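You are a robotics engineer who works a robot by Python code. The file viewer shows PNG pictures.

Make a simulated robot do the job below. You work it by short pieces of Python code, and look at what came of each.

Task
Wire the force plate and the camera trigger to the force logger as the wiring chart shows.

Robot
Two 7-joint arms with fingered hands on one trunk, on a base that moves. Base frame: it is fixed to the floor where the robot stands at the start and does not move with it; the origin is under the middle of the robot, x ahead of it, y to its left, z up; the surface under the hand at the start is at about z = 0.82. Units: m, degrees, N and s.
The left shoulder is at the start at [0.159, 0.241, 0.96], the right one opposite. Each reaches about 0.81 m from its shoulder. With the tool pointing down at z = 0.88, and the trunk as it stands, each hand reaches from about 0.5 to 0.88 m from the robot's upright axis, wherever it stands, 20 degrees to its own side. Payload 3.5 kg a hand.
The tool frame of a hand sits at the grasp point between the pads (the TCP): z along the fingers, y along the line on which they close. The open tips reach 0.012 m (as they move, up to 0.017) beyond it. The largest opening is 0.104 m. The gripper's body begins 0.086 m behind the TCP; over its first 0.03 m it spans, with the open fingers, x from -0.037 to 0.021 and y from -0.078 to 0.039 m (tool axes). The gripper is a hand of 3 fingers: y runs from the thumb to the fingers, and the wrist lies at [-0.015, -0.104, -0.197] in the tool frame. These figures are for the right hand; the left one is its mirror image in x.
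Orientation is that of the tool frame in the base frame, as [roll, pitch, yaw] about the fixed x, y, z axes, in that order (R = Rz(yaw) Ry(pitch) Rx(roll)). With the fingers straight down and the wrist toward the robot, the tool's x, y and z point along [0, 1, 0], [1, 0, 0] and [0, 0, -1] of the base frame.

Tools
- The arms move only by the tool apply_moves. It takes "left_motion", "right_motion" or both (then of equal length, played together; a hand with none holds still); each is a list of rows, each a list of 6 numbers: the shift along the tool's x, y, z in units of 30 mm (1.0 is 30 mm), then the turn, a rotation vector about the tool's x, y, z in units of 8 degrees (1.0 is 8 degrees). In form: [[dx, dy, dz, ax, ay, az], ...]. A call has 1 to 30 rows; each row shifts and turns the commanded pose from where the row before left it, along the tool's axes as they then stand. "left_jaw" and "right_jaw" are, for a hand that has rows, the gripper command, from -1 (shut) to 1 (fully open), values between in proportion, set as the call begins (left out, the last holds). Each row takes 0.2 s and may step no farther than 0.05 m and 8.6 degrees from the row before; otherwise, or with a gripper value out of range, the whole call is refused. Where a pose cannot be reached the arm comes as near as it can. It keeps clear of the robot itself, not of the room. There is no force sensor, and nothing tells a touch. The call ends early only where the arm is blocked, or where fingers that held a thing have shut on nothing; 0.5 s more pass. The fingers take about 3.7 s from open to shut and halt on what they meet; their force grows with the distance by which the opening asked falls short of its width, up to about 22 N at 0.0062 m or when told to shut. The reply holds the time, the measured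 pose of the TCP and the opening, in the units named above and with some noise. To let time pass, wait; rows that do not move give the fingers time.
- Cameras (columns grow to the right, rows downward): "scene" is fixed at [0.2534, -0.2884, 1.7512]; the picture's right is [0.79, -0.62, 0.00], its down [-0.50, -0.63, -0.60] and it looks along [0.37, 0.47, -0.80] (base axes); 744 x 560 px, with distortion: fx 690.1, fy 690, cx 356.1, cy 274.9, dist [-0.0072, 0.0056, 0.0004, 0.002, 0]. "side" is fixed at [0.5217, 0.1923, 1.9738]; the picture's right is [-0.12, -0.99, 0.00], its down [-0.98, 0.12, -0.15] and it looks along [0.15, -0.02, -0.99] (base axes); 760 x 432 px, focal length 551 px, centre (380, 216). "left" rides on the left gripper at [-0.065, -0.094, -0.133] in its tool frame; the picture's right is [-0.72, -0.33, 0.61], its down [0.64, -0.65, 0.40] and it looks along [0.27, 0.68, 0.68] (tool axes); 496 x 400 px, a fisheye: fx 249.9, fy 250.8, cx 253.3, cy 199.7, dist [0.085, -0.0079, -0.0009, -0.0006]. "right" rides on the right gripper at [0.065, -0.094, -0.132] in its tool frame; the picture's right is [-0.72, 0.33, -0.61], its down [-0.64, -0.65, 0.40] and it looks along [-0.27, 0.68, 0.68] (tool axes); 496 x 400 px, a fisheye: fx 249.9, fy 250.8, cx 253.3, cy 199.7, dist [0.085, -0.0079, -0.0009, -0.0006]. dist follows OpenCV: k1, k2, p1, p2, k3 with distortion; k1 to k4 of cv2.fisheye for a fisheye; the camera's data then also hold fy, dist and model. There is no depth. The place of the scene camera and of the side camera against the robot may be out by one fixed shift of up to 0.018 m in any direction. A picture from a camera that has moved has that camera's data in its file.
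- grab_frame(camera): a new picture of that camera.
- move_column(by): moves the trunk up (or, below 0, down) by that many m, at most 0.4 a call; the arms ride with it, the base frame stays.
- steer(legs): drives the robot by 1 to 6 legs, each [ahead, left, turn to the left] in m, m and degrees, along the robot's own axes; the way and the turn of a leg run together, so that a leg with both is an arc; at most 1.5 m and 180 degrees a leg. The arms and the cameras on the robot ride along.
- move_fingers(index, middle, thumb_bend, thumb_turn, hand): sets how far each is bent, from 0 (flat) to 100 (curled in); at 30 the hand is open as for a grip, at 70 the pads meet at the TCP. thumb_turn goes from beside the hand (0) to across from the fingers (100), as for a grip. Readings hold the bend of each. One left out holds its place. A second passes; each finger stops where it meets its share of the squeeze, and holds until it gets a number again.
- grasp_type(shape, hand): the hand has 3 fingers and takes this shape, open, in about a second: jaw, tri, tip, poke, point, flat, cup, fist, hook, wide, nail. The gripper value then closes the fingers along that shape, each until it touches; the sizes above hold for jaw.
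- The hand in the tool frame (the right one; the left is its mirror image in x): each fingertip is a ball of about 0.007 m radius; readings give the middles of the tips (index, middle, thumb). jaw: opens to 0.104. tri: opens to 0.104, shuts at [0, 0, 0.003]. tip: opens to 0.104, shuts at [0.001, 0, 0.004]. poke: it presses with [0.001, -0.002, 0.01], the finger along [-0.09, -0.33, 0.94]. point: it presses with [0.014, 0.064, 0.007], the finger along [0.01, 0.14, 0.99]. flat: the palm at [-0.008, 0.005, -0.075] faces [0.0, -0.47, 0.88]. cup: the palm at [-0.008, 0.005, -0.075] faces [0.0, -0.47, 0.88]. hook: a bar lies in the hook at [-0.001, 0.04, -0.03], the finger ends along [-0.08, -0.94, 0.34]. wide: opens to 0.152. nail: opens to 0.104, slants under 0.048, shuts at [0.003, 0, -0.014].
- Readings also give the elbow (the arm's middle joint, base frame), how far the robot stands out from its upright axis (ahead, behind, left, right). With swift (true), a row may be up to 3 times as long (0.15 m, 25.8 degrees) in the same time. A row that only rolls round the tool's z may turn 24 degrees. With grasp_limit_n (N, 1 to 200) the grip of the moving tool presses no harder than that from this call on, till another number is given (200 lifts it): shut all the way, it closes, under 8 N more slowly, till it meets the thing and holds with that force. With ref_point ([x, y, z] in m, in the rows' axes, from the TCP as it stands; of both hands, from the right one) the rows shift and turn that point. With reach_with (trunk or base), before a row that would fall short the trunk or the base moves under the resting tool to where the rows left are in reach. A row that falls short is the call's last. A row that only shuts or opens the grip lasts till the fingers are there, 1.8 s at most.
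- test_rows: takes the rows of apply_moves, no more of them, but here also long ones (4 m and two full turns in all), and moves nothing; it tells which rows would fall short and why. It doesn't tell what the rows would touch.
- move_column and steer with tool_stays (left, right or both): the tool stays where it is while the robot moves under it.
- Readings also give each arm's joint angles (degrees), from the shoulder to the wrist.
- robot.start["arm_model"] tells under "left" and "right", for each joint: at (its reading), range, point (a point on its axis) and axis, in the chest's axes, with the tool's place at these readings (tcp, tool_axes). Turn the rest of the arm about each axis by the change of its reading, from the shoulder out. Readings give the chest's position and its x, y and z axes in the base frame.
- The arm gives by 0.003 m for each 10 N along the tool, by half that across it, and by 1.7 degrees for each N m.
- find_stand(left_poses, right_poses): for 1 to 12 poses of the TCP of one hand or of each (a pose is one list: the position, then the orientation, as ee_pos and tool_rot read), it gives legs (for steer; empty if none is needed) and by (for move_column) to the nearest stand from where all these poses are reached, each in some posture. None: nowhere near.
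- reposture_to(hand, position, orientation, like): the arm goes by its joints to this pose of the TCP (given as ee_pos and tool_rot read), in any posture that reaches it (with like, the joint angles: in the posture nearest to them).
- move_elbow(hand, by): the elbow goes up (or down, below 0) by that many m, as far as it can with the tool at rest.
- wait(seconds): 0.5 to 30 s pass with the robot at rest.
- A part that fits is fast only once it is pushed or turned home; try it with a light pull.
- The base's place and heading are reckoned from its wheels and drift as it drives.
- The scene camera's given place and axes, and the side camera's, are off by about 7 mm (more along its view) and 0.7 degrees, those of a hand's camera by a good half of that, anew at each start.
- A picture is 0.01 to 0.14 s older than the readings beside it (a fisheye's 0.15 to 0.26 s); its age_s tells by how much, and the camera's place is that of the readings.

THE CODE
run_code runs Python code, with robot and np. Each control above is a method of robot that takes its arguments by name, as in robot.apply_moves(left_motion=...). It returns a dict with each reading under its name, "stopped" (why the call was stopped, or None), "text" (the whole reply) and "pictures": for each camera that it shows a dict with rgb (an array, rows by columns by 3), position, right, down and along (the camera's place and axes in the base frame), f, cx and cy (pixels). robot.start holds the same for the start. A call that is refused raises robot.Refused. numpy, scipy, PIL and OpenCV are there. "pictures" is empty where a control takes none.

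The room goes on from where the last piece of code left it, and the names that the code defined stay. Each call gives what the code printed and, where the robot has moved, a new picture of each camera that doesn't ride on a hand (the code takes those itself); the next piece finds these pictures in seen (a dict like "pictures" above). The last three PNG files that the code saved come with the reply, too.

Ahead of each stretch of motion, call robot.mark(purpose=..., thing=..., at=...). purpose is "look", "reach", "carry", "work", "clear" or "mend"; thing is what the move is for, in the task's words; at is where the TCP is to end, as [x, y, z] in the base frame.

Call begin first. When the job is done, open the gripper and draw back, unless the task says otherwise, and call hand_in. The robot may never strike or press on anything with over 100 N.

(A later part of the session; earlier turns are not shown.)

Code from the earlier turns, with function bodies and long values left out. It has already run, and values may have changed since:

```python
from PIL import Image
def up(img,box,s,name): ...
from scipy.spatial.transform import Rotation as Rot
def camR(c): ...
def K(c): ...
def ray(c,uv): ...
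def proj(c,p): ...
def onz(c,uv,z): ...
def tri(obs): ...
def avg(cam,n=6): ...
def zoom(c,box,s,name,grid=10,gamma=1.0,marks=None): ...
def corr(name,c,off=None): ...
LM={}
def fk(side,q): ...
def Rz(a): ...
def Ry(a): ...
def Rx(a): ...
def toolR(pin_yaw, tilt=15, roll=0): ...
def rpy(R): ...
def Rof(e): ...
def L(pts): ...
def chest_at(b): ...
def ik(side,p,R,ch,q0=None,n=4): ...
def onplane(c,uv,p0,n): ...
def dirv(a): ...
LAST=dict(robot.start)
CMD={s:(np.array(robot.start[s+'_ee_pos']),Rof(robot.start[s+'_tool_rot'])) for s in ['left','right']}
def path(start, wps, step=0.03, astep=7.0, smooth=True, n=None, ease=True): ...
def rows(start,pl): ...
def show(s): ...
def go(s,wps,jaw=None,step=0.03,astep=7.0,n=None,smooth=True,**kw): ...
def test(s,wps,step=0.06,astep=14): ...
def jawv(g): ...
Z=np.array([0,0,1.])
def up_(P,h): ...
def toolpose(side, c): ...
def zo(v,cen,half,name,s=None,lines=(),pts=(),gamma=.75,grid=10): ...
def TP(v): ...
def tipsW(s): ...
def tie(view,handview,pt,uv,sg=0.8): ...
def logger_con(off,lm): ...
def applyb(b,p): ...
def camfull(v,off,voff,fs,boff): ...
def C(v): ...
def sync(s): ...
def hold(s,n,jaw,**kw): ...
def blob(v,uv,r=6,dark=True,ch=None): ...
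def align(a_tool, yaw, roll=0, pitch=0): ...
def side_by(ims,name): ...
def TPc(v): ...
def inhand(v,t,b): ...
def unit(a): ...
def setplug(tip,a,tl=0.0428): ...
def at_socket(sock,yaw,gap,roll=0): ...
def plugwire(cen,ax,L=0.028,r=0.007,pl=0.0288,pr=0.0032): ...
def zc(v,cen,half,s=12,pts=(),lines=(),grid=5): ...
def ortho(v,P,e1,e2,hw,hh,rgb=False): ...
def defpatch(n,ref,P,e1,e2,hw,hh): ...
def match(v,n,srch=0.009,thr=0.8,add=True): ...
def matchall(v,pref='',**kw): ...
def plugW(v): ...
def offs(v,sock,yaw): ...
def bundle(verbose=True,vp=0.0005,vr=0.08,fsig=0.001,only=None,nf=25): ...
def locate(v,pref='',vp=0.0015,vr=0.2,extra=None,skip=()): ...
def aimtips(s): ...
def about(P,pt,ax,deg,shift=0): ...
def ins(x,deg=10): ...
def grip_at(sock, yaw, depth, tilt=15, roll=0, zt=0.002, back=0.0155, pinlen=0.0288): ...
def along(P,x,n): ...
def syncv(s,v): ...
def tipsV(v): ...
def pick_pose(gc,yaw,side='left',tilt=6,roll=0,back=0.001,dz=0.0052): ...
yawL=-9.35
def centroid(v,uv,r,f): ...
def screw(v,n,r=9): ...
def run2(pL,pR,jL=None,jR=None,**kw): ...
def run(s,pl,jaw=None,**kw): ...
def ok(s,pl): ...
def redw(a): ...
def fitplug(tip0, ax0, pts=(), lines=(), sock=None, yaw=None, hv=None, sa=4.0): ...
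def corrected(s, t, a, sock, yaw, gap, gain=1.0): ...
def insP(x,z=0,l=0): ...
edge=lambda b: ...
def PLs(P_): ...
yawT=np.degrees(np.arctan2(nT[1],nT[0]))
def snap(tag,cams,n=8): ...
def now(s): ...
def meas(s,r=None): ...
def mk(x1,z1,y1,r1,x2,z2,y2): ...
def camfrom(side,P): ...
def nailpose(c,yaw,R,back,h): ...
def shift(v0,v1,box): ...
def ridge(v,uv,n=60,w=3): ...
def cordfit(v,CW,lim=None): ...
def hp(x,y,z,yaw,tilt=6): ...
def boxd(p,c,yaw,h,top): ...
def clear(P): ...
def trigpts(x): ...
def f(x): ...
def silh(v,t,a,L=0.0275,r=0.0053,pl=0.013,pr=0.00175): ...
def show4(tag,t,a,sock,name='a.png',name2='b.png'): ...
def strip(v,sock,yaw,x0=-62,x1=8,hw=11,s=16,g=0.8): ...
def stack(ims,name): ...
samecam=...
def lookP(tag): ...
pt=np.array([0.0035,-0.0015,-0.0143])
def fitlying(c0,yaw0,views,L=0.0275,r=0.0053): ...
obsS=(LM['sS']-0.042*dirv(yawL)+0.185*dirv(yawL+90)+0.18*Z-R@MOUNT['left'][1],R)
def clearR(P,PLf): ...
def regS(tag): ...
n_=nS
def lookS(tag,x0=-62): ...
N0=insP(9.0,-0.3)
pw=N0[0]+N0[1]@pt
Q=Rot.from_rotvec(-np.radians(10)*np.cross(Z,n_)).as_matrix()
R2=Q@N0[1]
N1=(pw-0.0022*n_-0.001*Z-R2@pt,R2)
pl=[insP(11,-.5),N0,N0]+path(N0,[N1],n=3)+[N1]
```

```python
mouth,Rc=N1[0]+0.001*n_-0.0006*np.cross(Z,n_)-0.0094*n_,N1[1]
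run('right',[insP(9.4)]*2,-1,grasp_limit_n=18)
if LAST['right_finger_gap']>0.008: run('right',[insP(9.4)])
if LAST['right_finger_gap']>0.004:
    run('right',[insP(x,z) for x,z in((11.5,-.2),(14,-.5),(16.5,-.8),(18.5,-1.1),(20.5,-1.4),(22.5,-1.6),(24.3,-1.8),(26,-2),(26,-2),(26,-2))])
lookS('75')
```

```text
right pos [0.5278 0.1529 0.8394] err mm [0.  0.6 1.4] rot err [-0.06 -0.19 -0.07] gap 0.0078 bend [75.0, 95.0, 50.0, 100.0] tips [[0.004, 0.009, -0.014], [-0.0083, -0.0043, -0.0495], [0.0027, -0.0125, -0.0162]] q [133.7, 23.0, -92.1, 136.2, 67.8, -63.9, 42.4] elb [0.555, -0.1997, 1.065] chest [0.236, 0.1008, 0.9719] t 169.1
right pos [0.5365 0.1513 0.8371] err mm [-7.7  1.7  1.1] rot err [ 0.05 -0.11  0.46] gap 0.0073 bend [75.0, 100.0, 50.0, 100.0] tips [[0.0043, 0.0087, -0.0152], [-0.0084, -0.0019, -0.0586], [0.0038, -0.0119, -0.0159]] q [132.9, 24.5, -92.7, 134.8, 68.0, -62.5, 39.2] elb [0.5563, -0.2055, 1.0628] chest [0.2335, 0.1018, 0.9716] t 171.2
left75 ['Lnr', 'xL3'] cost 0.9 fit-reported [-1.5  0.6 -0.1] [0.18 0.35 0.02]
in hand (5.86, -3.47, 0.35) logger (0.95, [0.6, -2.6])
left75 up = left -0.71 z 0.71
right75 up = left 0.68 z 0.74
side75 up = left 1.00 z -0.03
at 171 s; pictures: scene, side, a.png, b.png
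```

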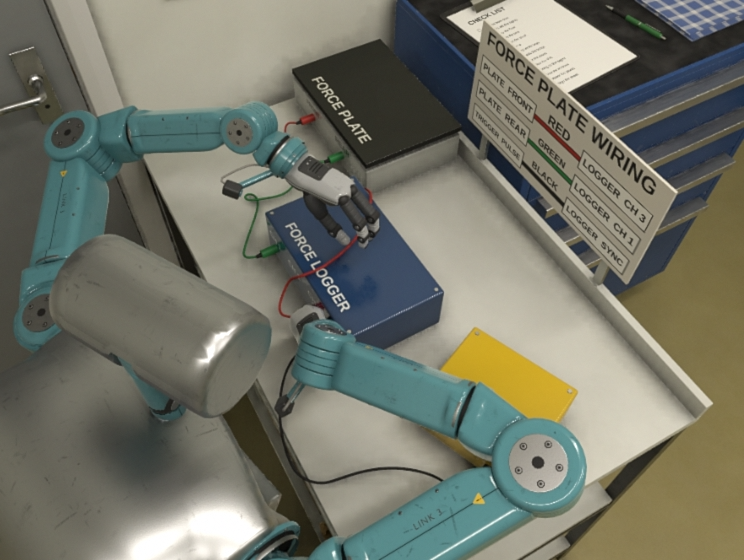

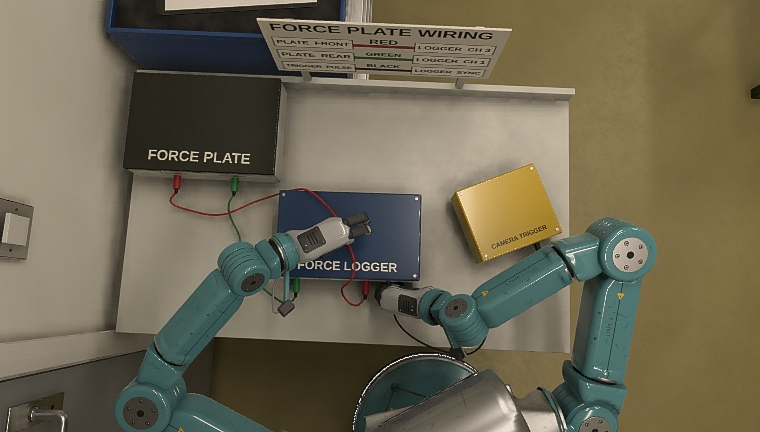

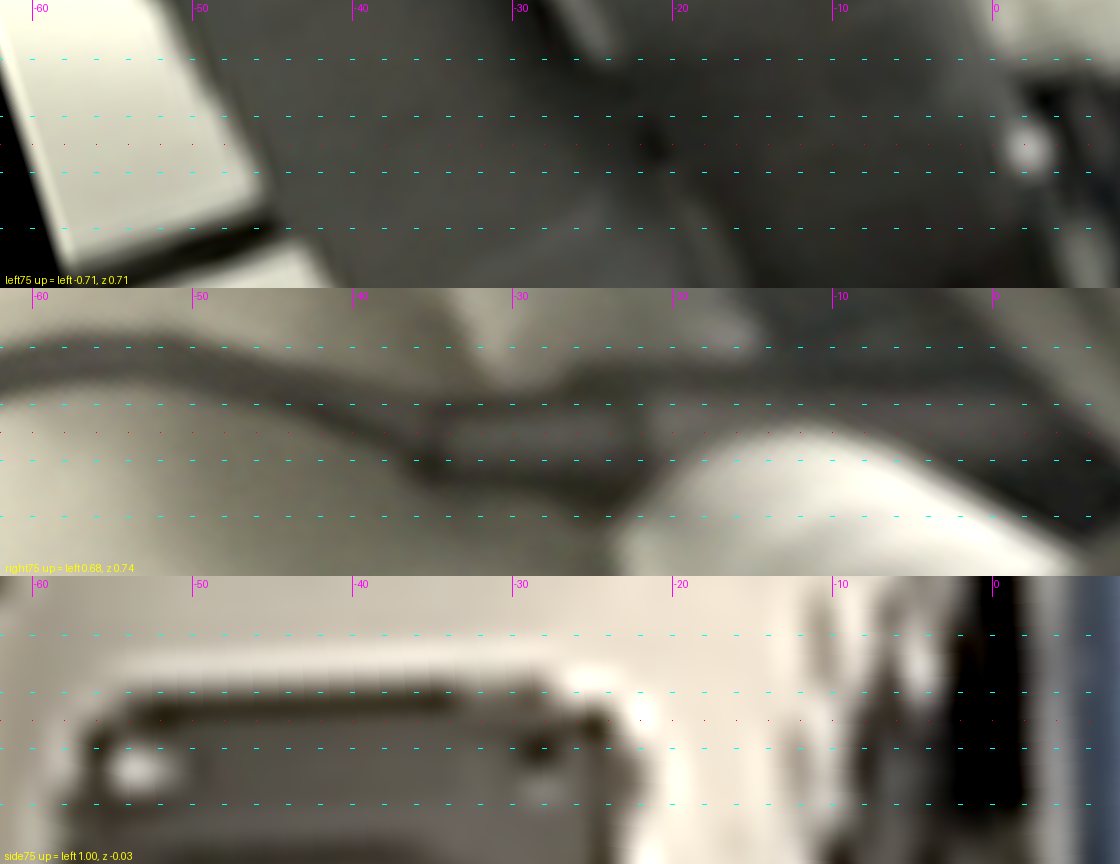

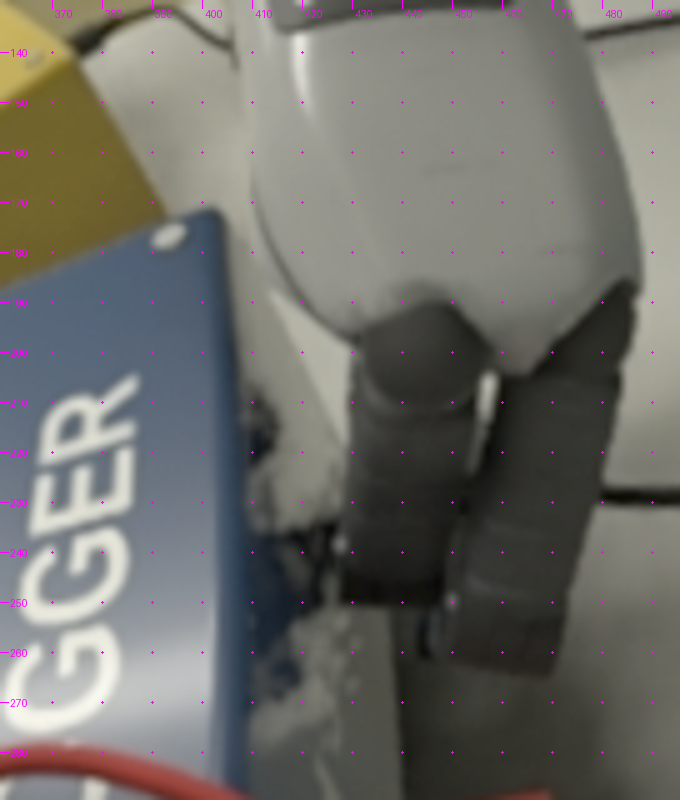

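```python
robot.mark(purpose='work',thing='light pull on the black plug in SYNC',at=[float(x) for x in insP(15)[0]])
run('right',[insP(x,z,-0.5) for x,z in((22,-1.5),(18.5,-.9),(16.5,-.5),(15,-.5),(15,-.5),(15,-.5))])
snap('76',['side','scene','right','left'],12)
d=[(k,np.round((onz(C('side76'),blob('side76',LM[k],r=4,dark=False,ch=0),LM[k][2])-onz(C('side70'),blob('side70',LM[k],r=4,dark=False,ch=0),LM[k][2]))*1e3,1)) for k in('Lnr','Lfr','Lfl')]; print(d)
samecam('left76','left70'); locate('left76','xL3',extra={'Lnr':blob('left76',(395,175),r=5,dark=False,ch=0)},vp=0.004,vr=0.6)
sS2=LM['sS']+0.003*n_-0.0005*np.cross(Z,n_)
stack([strip('left76',LM['sS'],yawL,x1=14,hw=9),strip('right76',sS2,yawL,x1=14,hw=9),strip('side76',sS2,yawL,x1=14,hw=9)],'a.png'); zoom(C('left76'),[390,200,470,280],10,'b.png',gamma=.7)
```

```text
right pos [0.5332 0.1506 0.8387] err mm [-0.  -0.3  1.2] rot err [ 0.12 -0.22 -0.1 ] gap 0.0062 bend [75.0, 100.0, 50.0, 100.0] tips [[0.0061, 0.0092, -0.0143], [-0.0084, -0.0019, -0.0586], [0.0021, -0.0115, -0.0163]] q [134.3, 23.9, -93.0, 135.4, 68.2, -62.7, 41.1] elb [0.5544, -0.2081, 1.0664] chest [0.2371, 0.1008, 0.9703] t 172.5
[('Lnr', array([ 3.2, -1.5,  0. ])), ('Lfr', array([3.9, 1.1, 0. ])), ('Lfl', array([-0.1,  1.3,  0. ]))]
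left76 ['Lnr', 'xL3'] cost 1.0 fit-reported [-0.7  1.7  1. ] [0.27 0.51 0.41]
left76 up = left -0.71 z 0.71
right76 up = left 0.68 z 0.73
side76 up = left 1.00 z -0.04
at 173 s; pictures: scene, side, a.png, b.png
```

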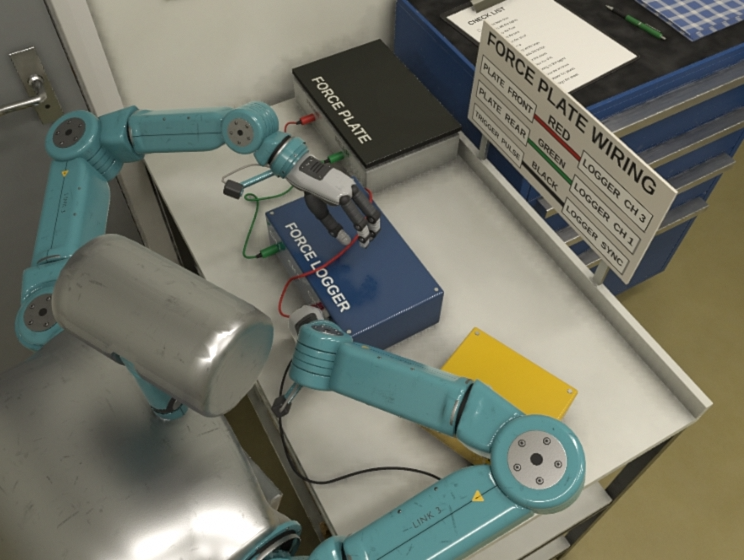

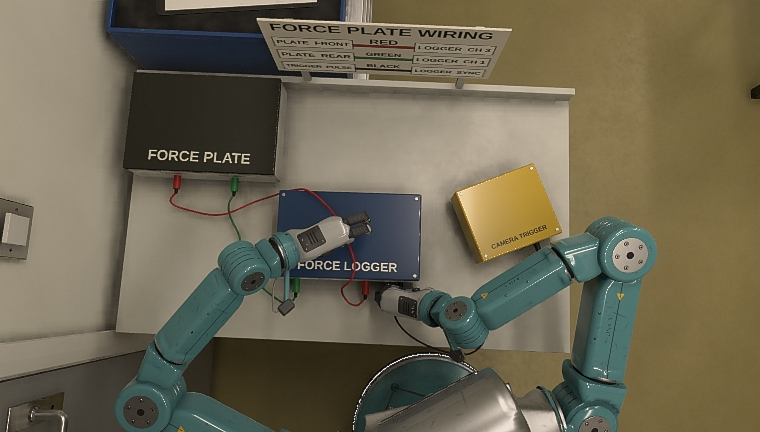

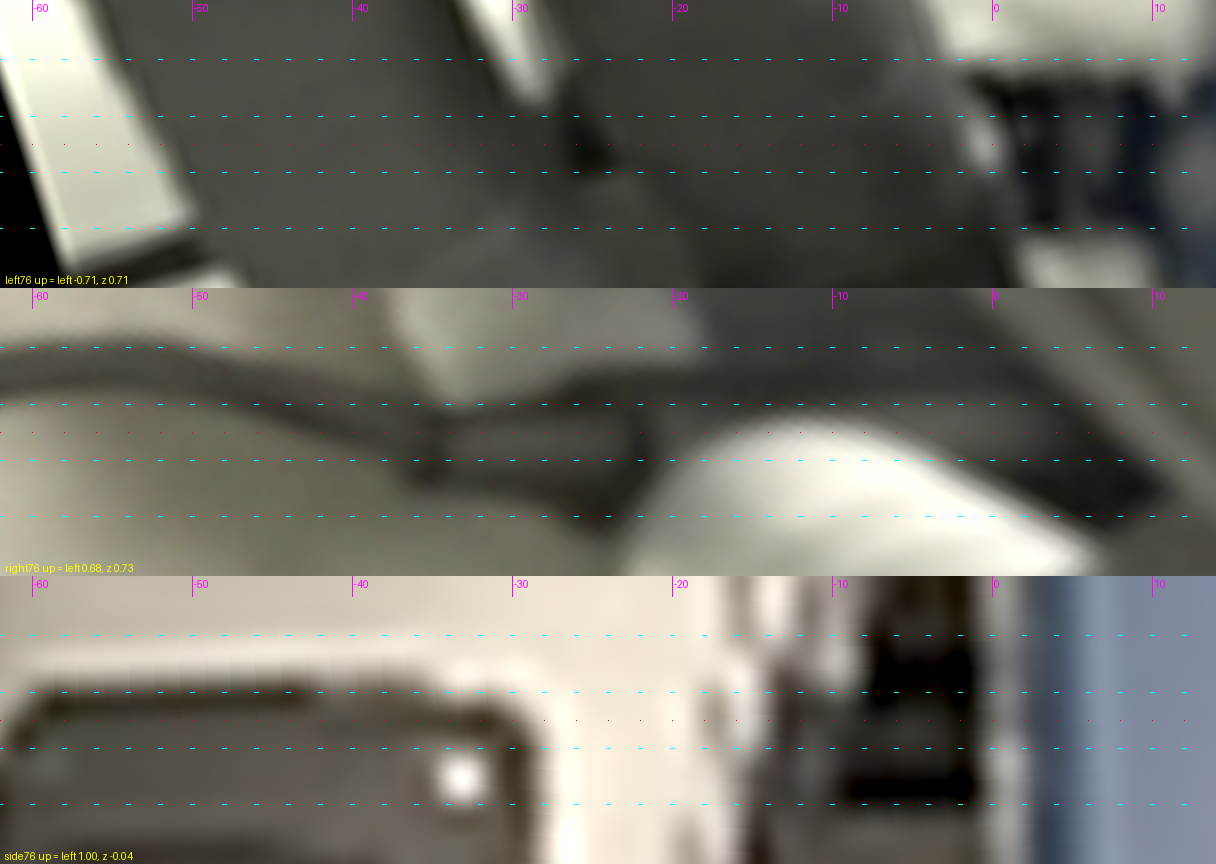

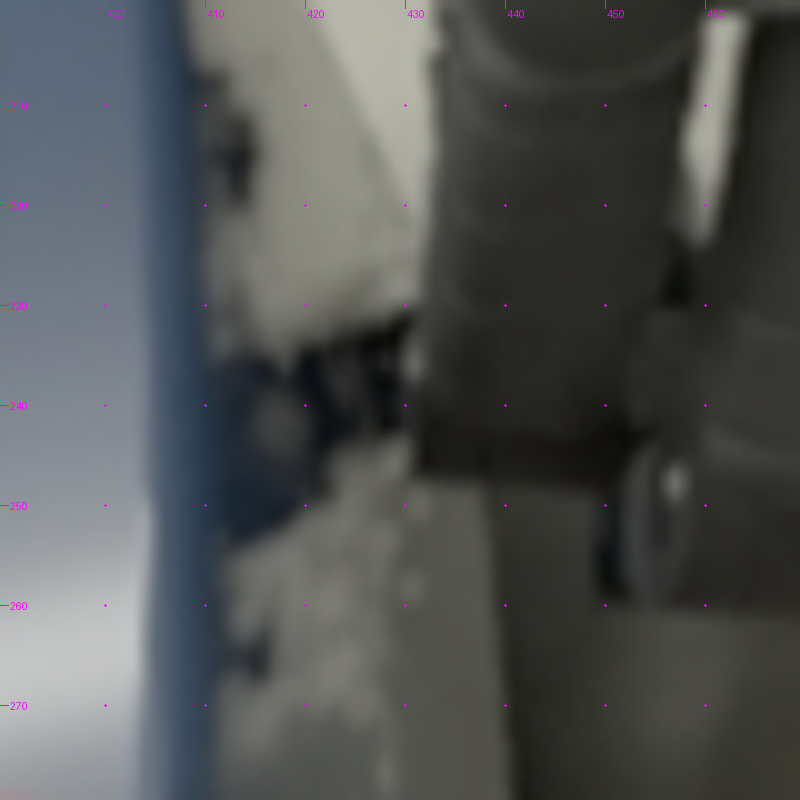

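```python
N0=insP(16.5,-.5,-.3)
w1=(N0[0]-0.008*n_+0.09*Z,N0[1]); endR=(np.array([0.56,-0.30,1.03]),toolR(-55,5,0))
pl=[N0]*3+path(N0,[w1,(np.array([0.55,0.05,1.01]),toolR(-22,10,0)),endR],step=0.032); print(len(pl),min(clearR(p,obsS)[2] for p in pl))
if ok('right',pl):
    robot.mark(purpose='clear',thing='black plug in the logger SYNC socket',at=[float(x) for x in endR[0]])
    run('right',pl,jawv(0.045),grasp_limit_n=200)
    snap('77',['side','scene','right','left'],12)
    samecam('left77','left76'); locate('left77','xL3',extra={'Lnr':blob('left77',(395,175),r=5,dark=False,ch=0)},vp=0.004,vr=0.6)
    sS2=LM['sS']+np.array([0.003,-0.0014,0])
    stack([strip('left77',LM['sS'],yawL,x0=-50,x1=10,hw=8,s=12),strip('side77',sS2,yawL+.9,x0=-50,x1=10,hw=8,s=12),strip('scene77',sS2,yawL+.9,x0=-50,x1=10,hw=8,s=12)]+[strip(c+'77',LM['sP'],yawT,x0=-50,x1=10,hw=8,s=12) for c in('right','side','scene')],'a.png')
    side_by([zoom(C(v),[0,0,496,400],1.7,None,grid=0) for v in('left77','right77')],'b.png')
```

```text
22 74
right 22 every row is in reach
right pos [ 0.5591 -0.2997  1.0318] err mm [-0.9  0.3  1.8] rot err [ 0.05  0.28 -0.11] gap 0.0446 bend [61.0, 93.0, 40.0, 100.0] tips [[0.0014, 0.0302, -0.013], [-0.0088, -0.0043, -0.0471], [0.0011, -0.03, -0.015]] q [145.4, 86.7, -64.6, 105.2, 109.8, -107.4, -2.4] elb [0.3373, -0.4298, 0.9969] chest [0.2361, 0.101, 0.9722] t 177.4
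left77 ['Lnr', 'xL3'] cost 1.0 fit-reported [-0.8  1.8  0.9] [0.26 0.5  0.38]
left77 up = left -0.71 z 0.71
side77 up = left 1.00 z -0.04
scene77 up = left 0.89 z 0.47
right77 up = left 0.94 z 0.34
side77 up = left 0.96 z -0.29
scene77 up = left 1.00 z 0.08
at 177 s; pictures: scene, side, a.png, b.png
```

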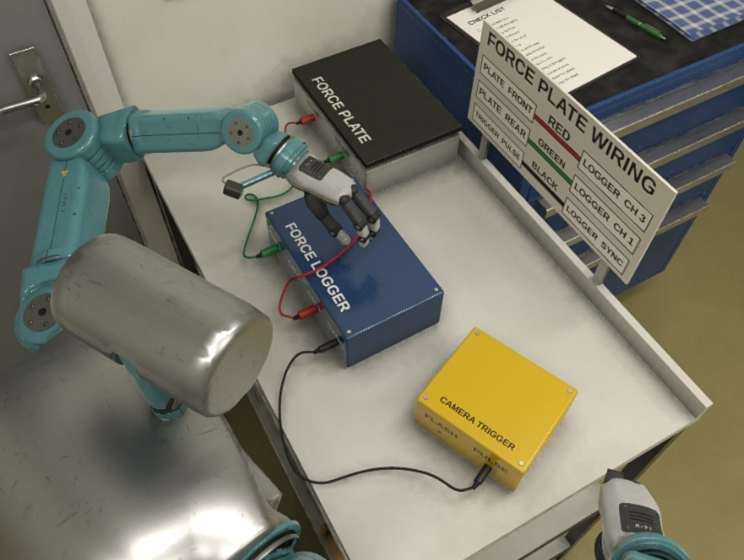

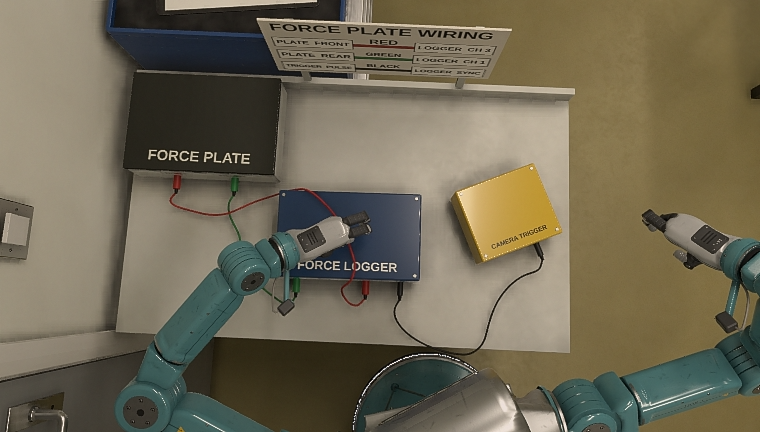

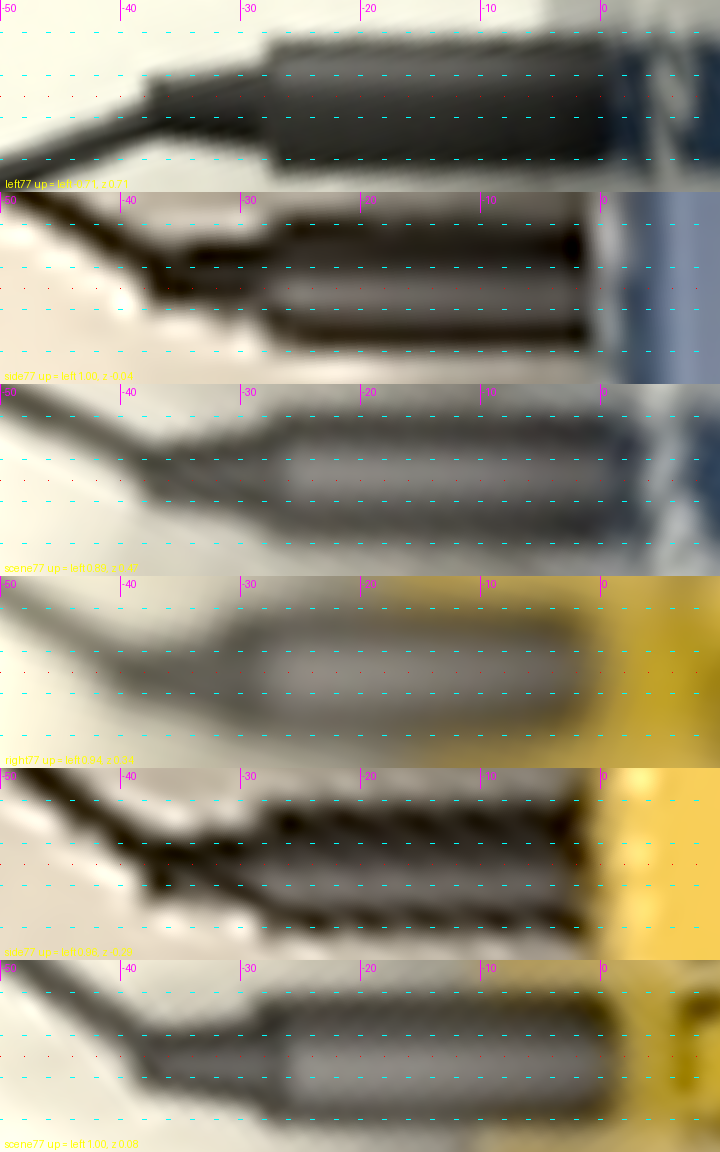

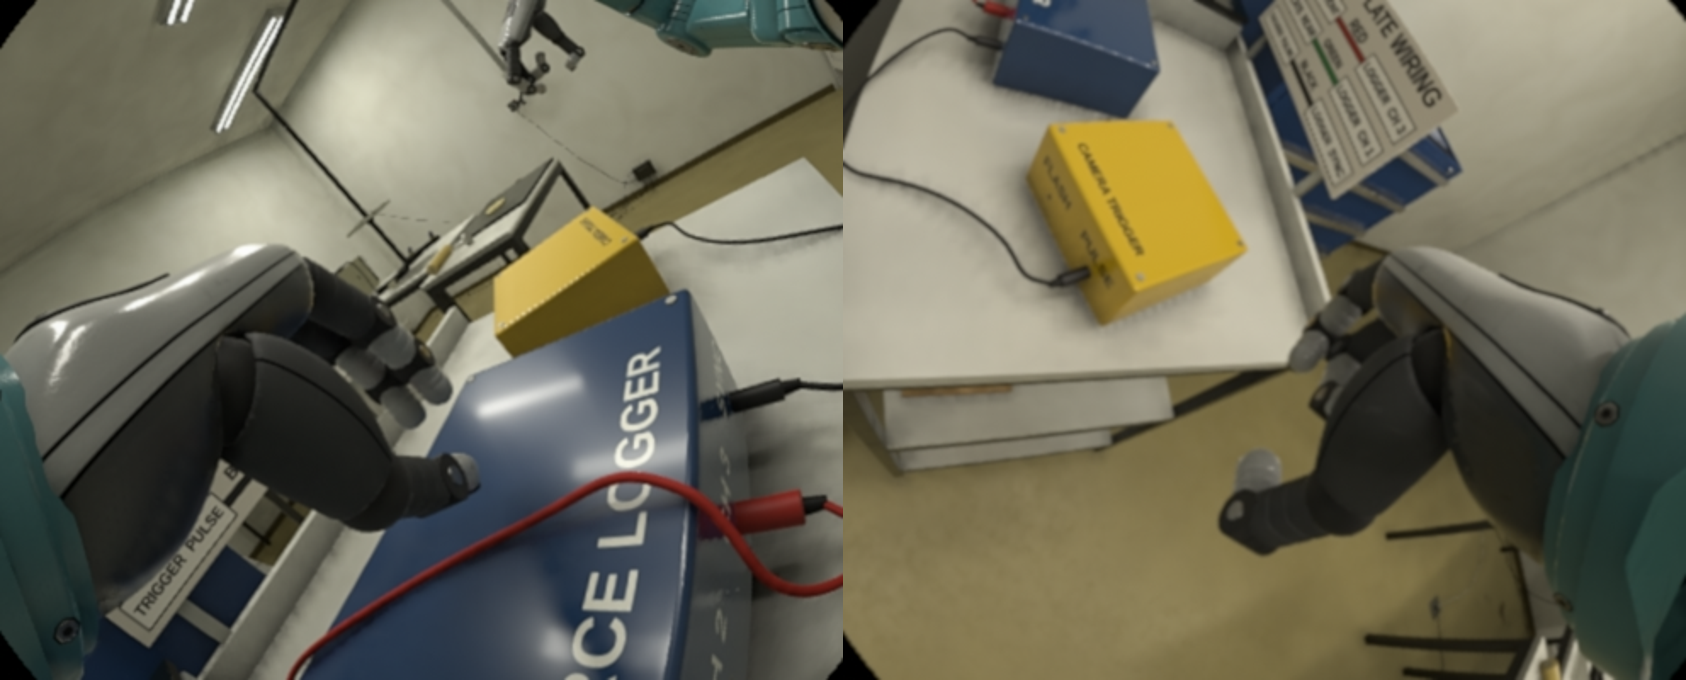

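```python
endL=(np.array([0.61,0.19,1.10]),obsS[1]); pl=path(CMD['left'],[up_(obsS,0.06),endL],step=0.028)
if ok('left',pl):
    robot.mark(purpose='clear',thing='left hand away from the logger',at=[float(x) for x in endL[0]])
    run('left',pl,jawv(0.06))
snap('78',['side','scene','left','right'],8)
S6=[('FRONT',LM['sF'],yawL),('REAR',LM['sR'],yawL),('CH1',LM['s1']+[-0.0003,-0.001,0],yawL+.9),('CH3',LM['s3']+[0.002,-0.0012,0],yawL+.9),('SYNC',sS2,yawL+.9),('PULSE',LM['sP'],yawT)]
cols=[]
for c in('side78','scene78'):
    stack([strip(c,s_,y_,x0=-45,x1=10,hw=9,s=10) for _,s_,y_ in S6],'t.png'); cols.append(Image.open('t.png').copy())
side_by(cols,'a.png'); side_by([zoom(C('left78'),[0,0,496,400],1.7,None,grid=0),zoom(C('side78'),[250,10,520,90],3,None,grid=0)],'b.png')
print('plate',match('side78','xP0',add=False),match('side78','xP3',add=False),'trigger',match('side78','xT0',add=False),match('side78','xT1',add=False))
ims=[Image.fromarray(np.clip(ortho(v,LM[s_]+0.012*Z,dirv(yawL-90),-Z,0.04,0.025,rgb=True).astype(float)*1.6,0,255).astype(np.uint8)).resize((400,250),Image.BICUBIC) for v,s_ in(('left4','sF'),('left4','sR'),('left15','s1'),('left2','s3'))]; side_by(ims,'c.png')
```

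```text
left 7 every row is in reach
left pos [0.6106 0.1891 1.1013] err mm [ 0.6 -0.9  1.3] rot err [ 0.08 -0.22  0.11] gap 0.0585 bend [47.0, 47.0, 48.0, 100.0] tips [[-0.0068, 0.0368, 0.0037], [0.0112, 0.0371, 0.0038], [0.0001, -0.0378, 0.003]] q [142.3, 46.9, -79.6, 100.1, 134.4, -50.9, -11.3] elb [0.4016, 0.5608, 1.0821] chest [0.2362, 0.0996, 0.9723] t 179.5
side78 up = left 0.93 z 0.36
side78 up = left 0.96 z 0.27
side78 up = left 0.99 z 0.15
side78 up = left 1.00 z 0.03
side78 up = left 1.00 z -0.04
side78 up = left 0.96 z -0.29
scene78 up = left 0.69 z 0.72
scene78 up = left 0.74 z 0.67
scene78 up = left 0.80 z 0.60
scene78 up = left 0.86 z 0.52
scene78 up = left 0.89 z 0.47
scene78 up = left 1.00 z 0.08
plate (1.0, [0.0, -0.0]) (1.0, [0.0, -0.0]) trigger (1.0, [0.0, -0.0]) (1.0, [0.0, -0.0])
at 179 s; pictures: scene, side, a.png, b.png, c.png
```

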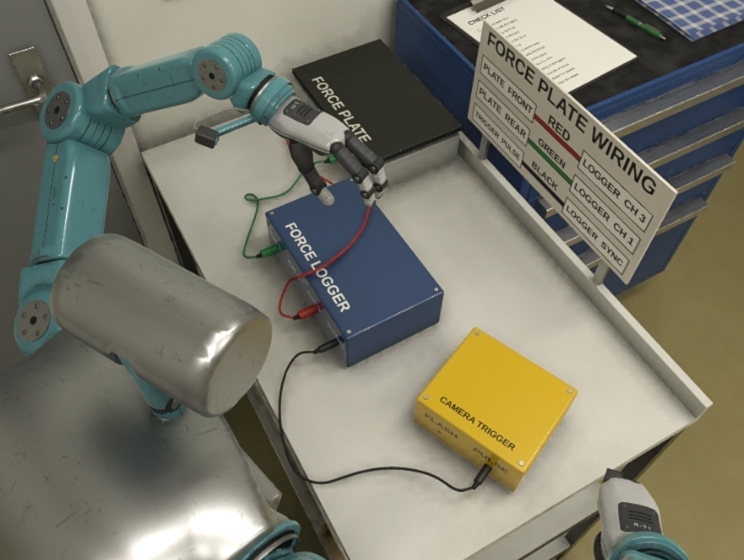

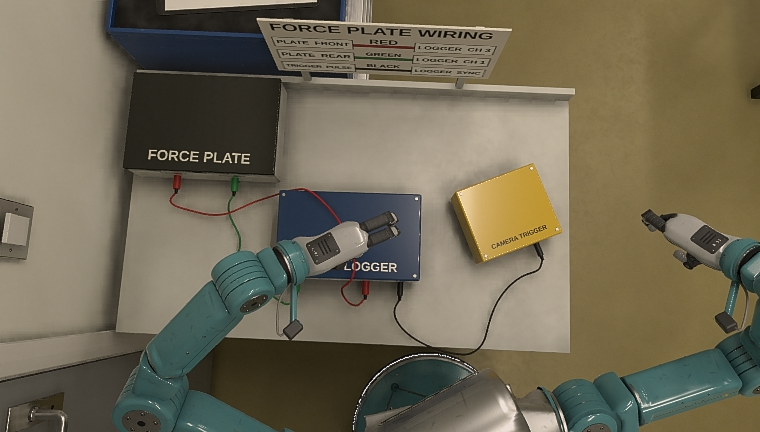

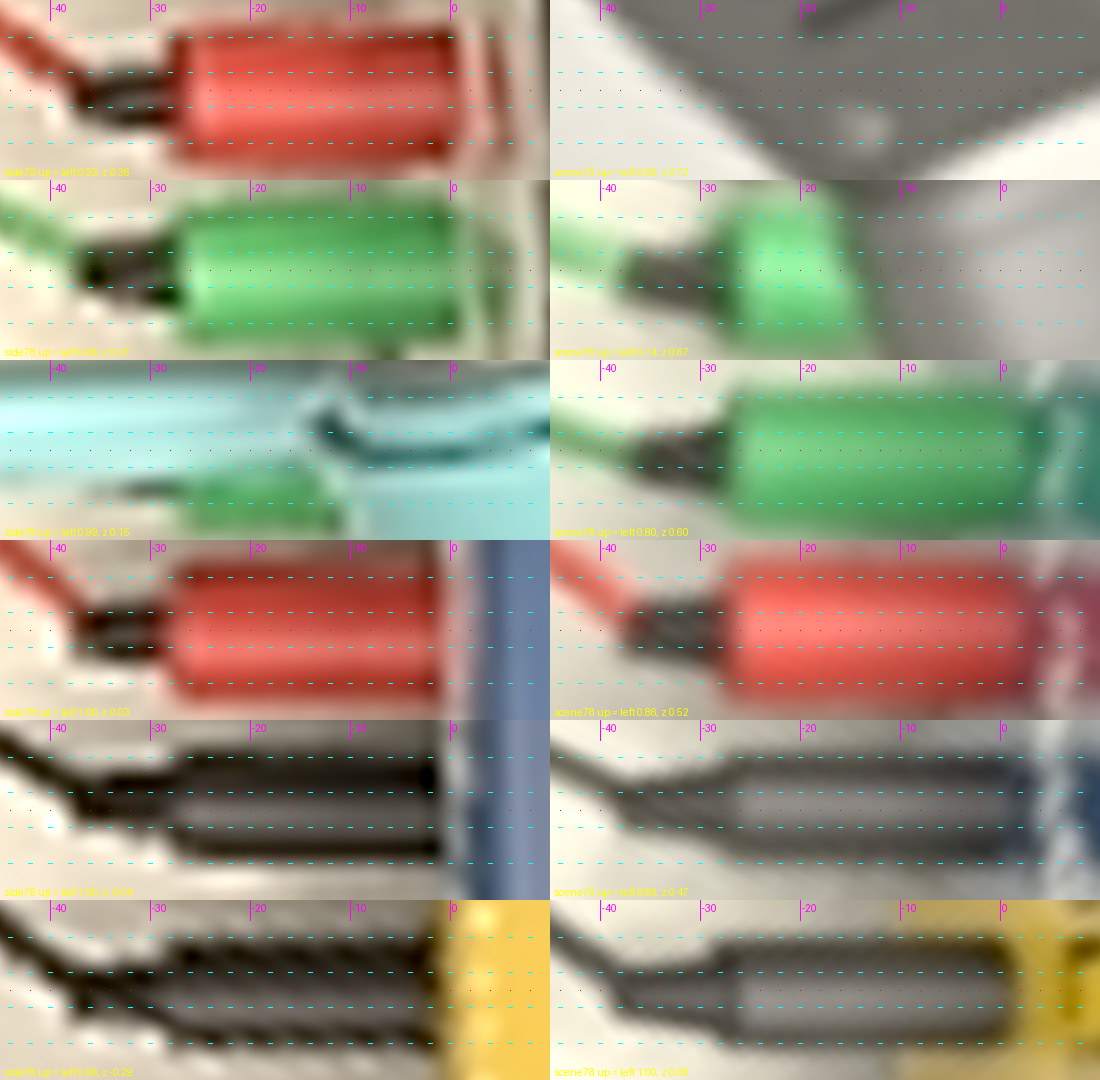

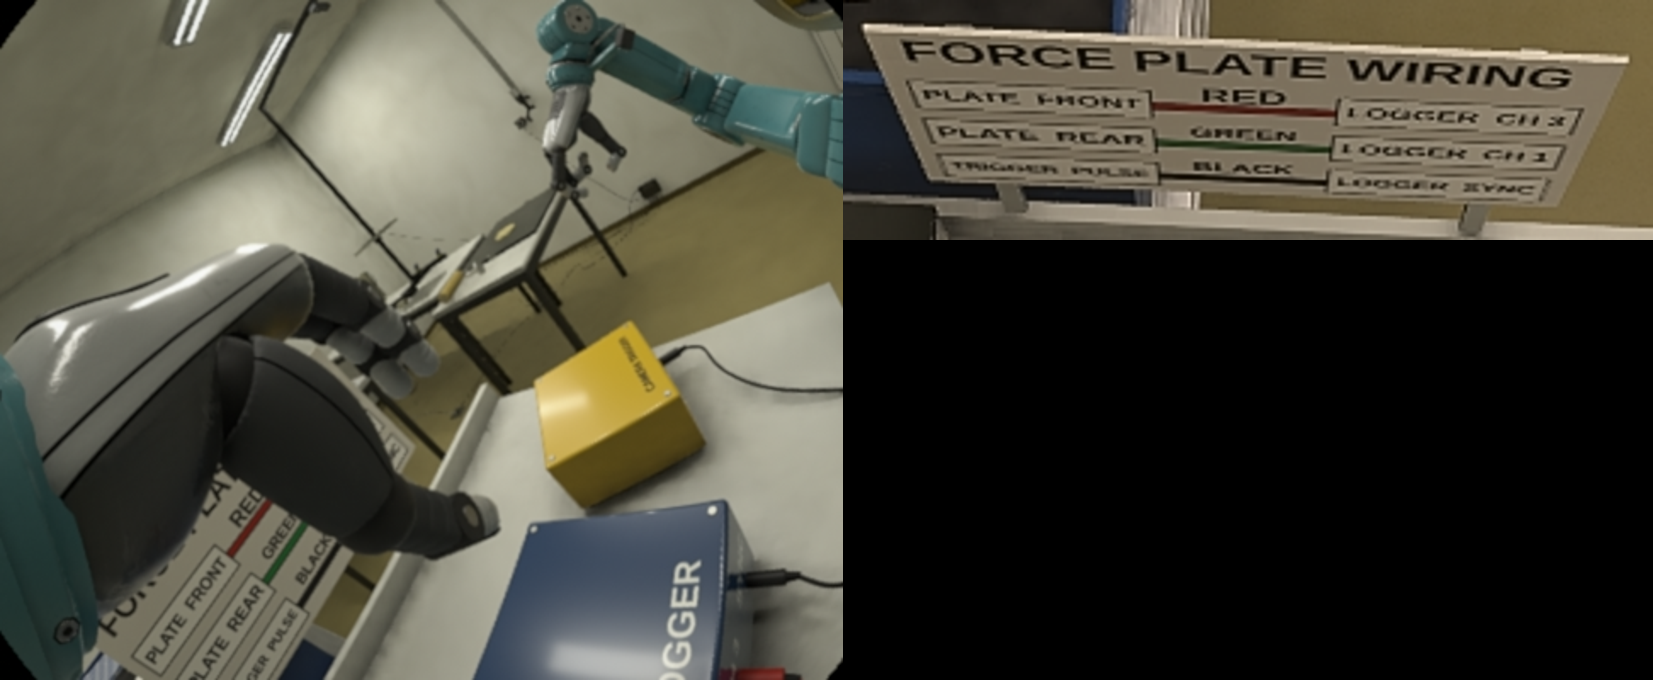

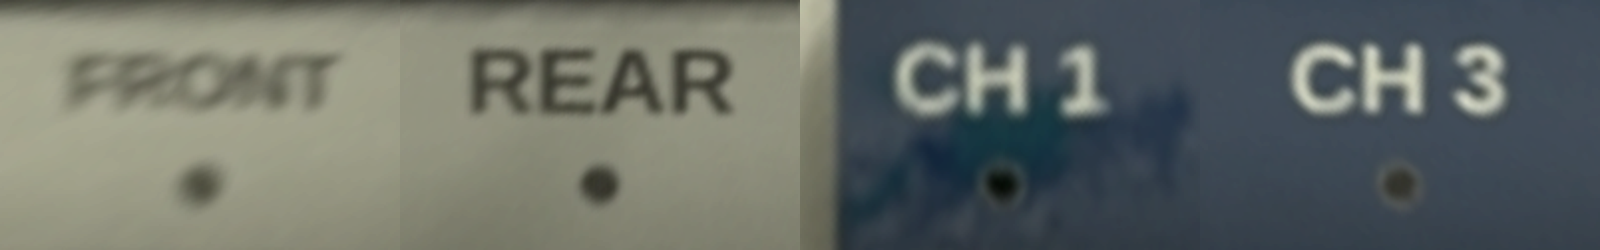

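Request:
hand_in()

```text
Handed in.
```

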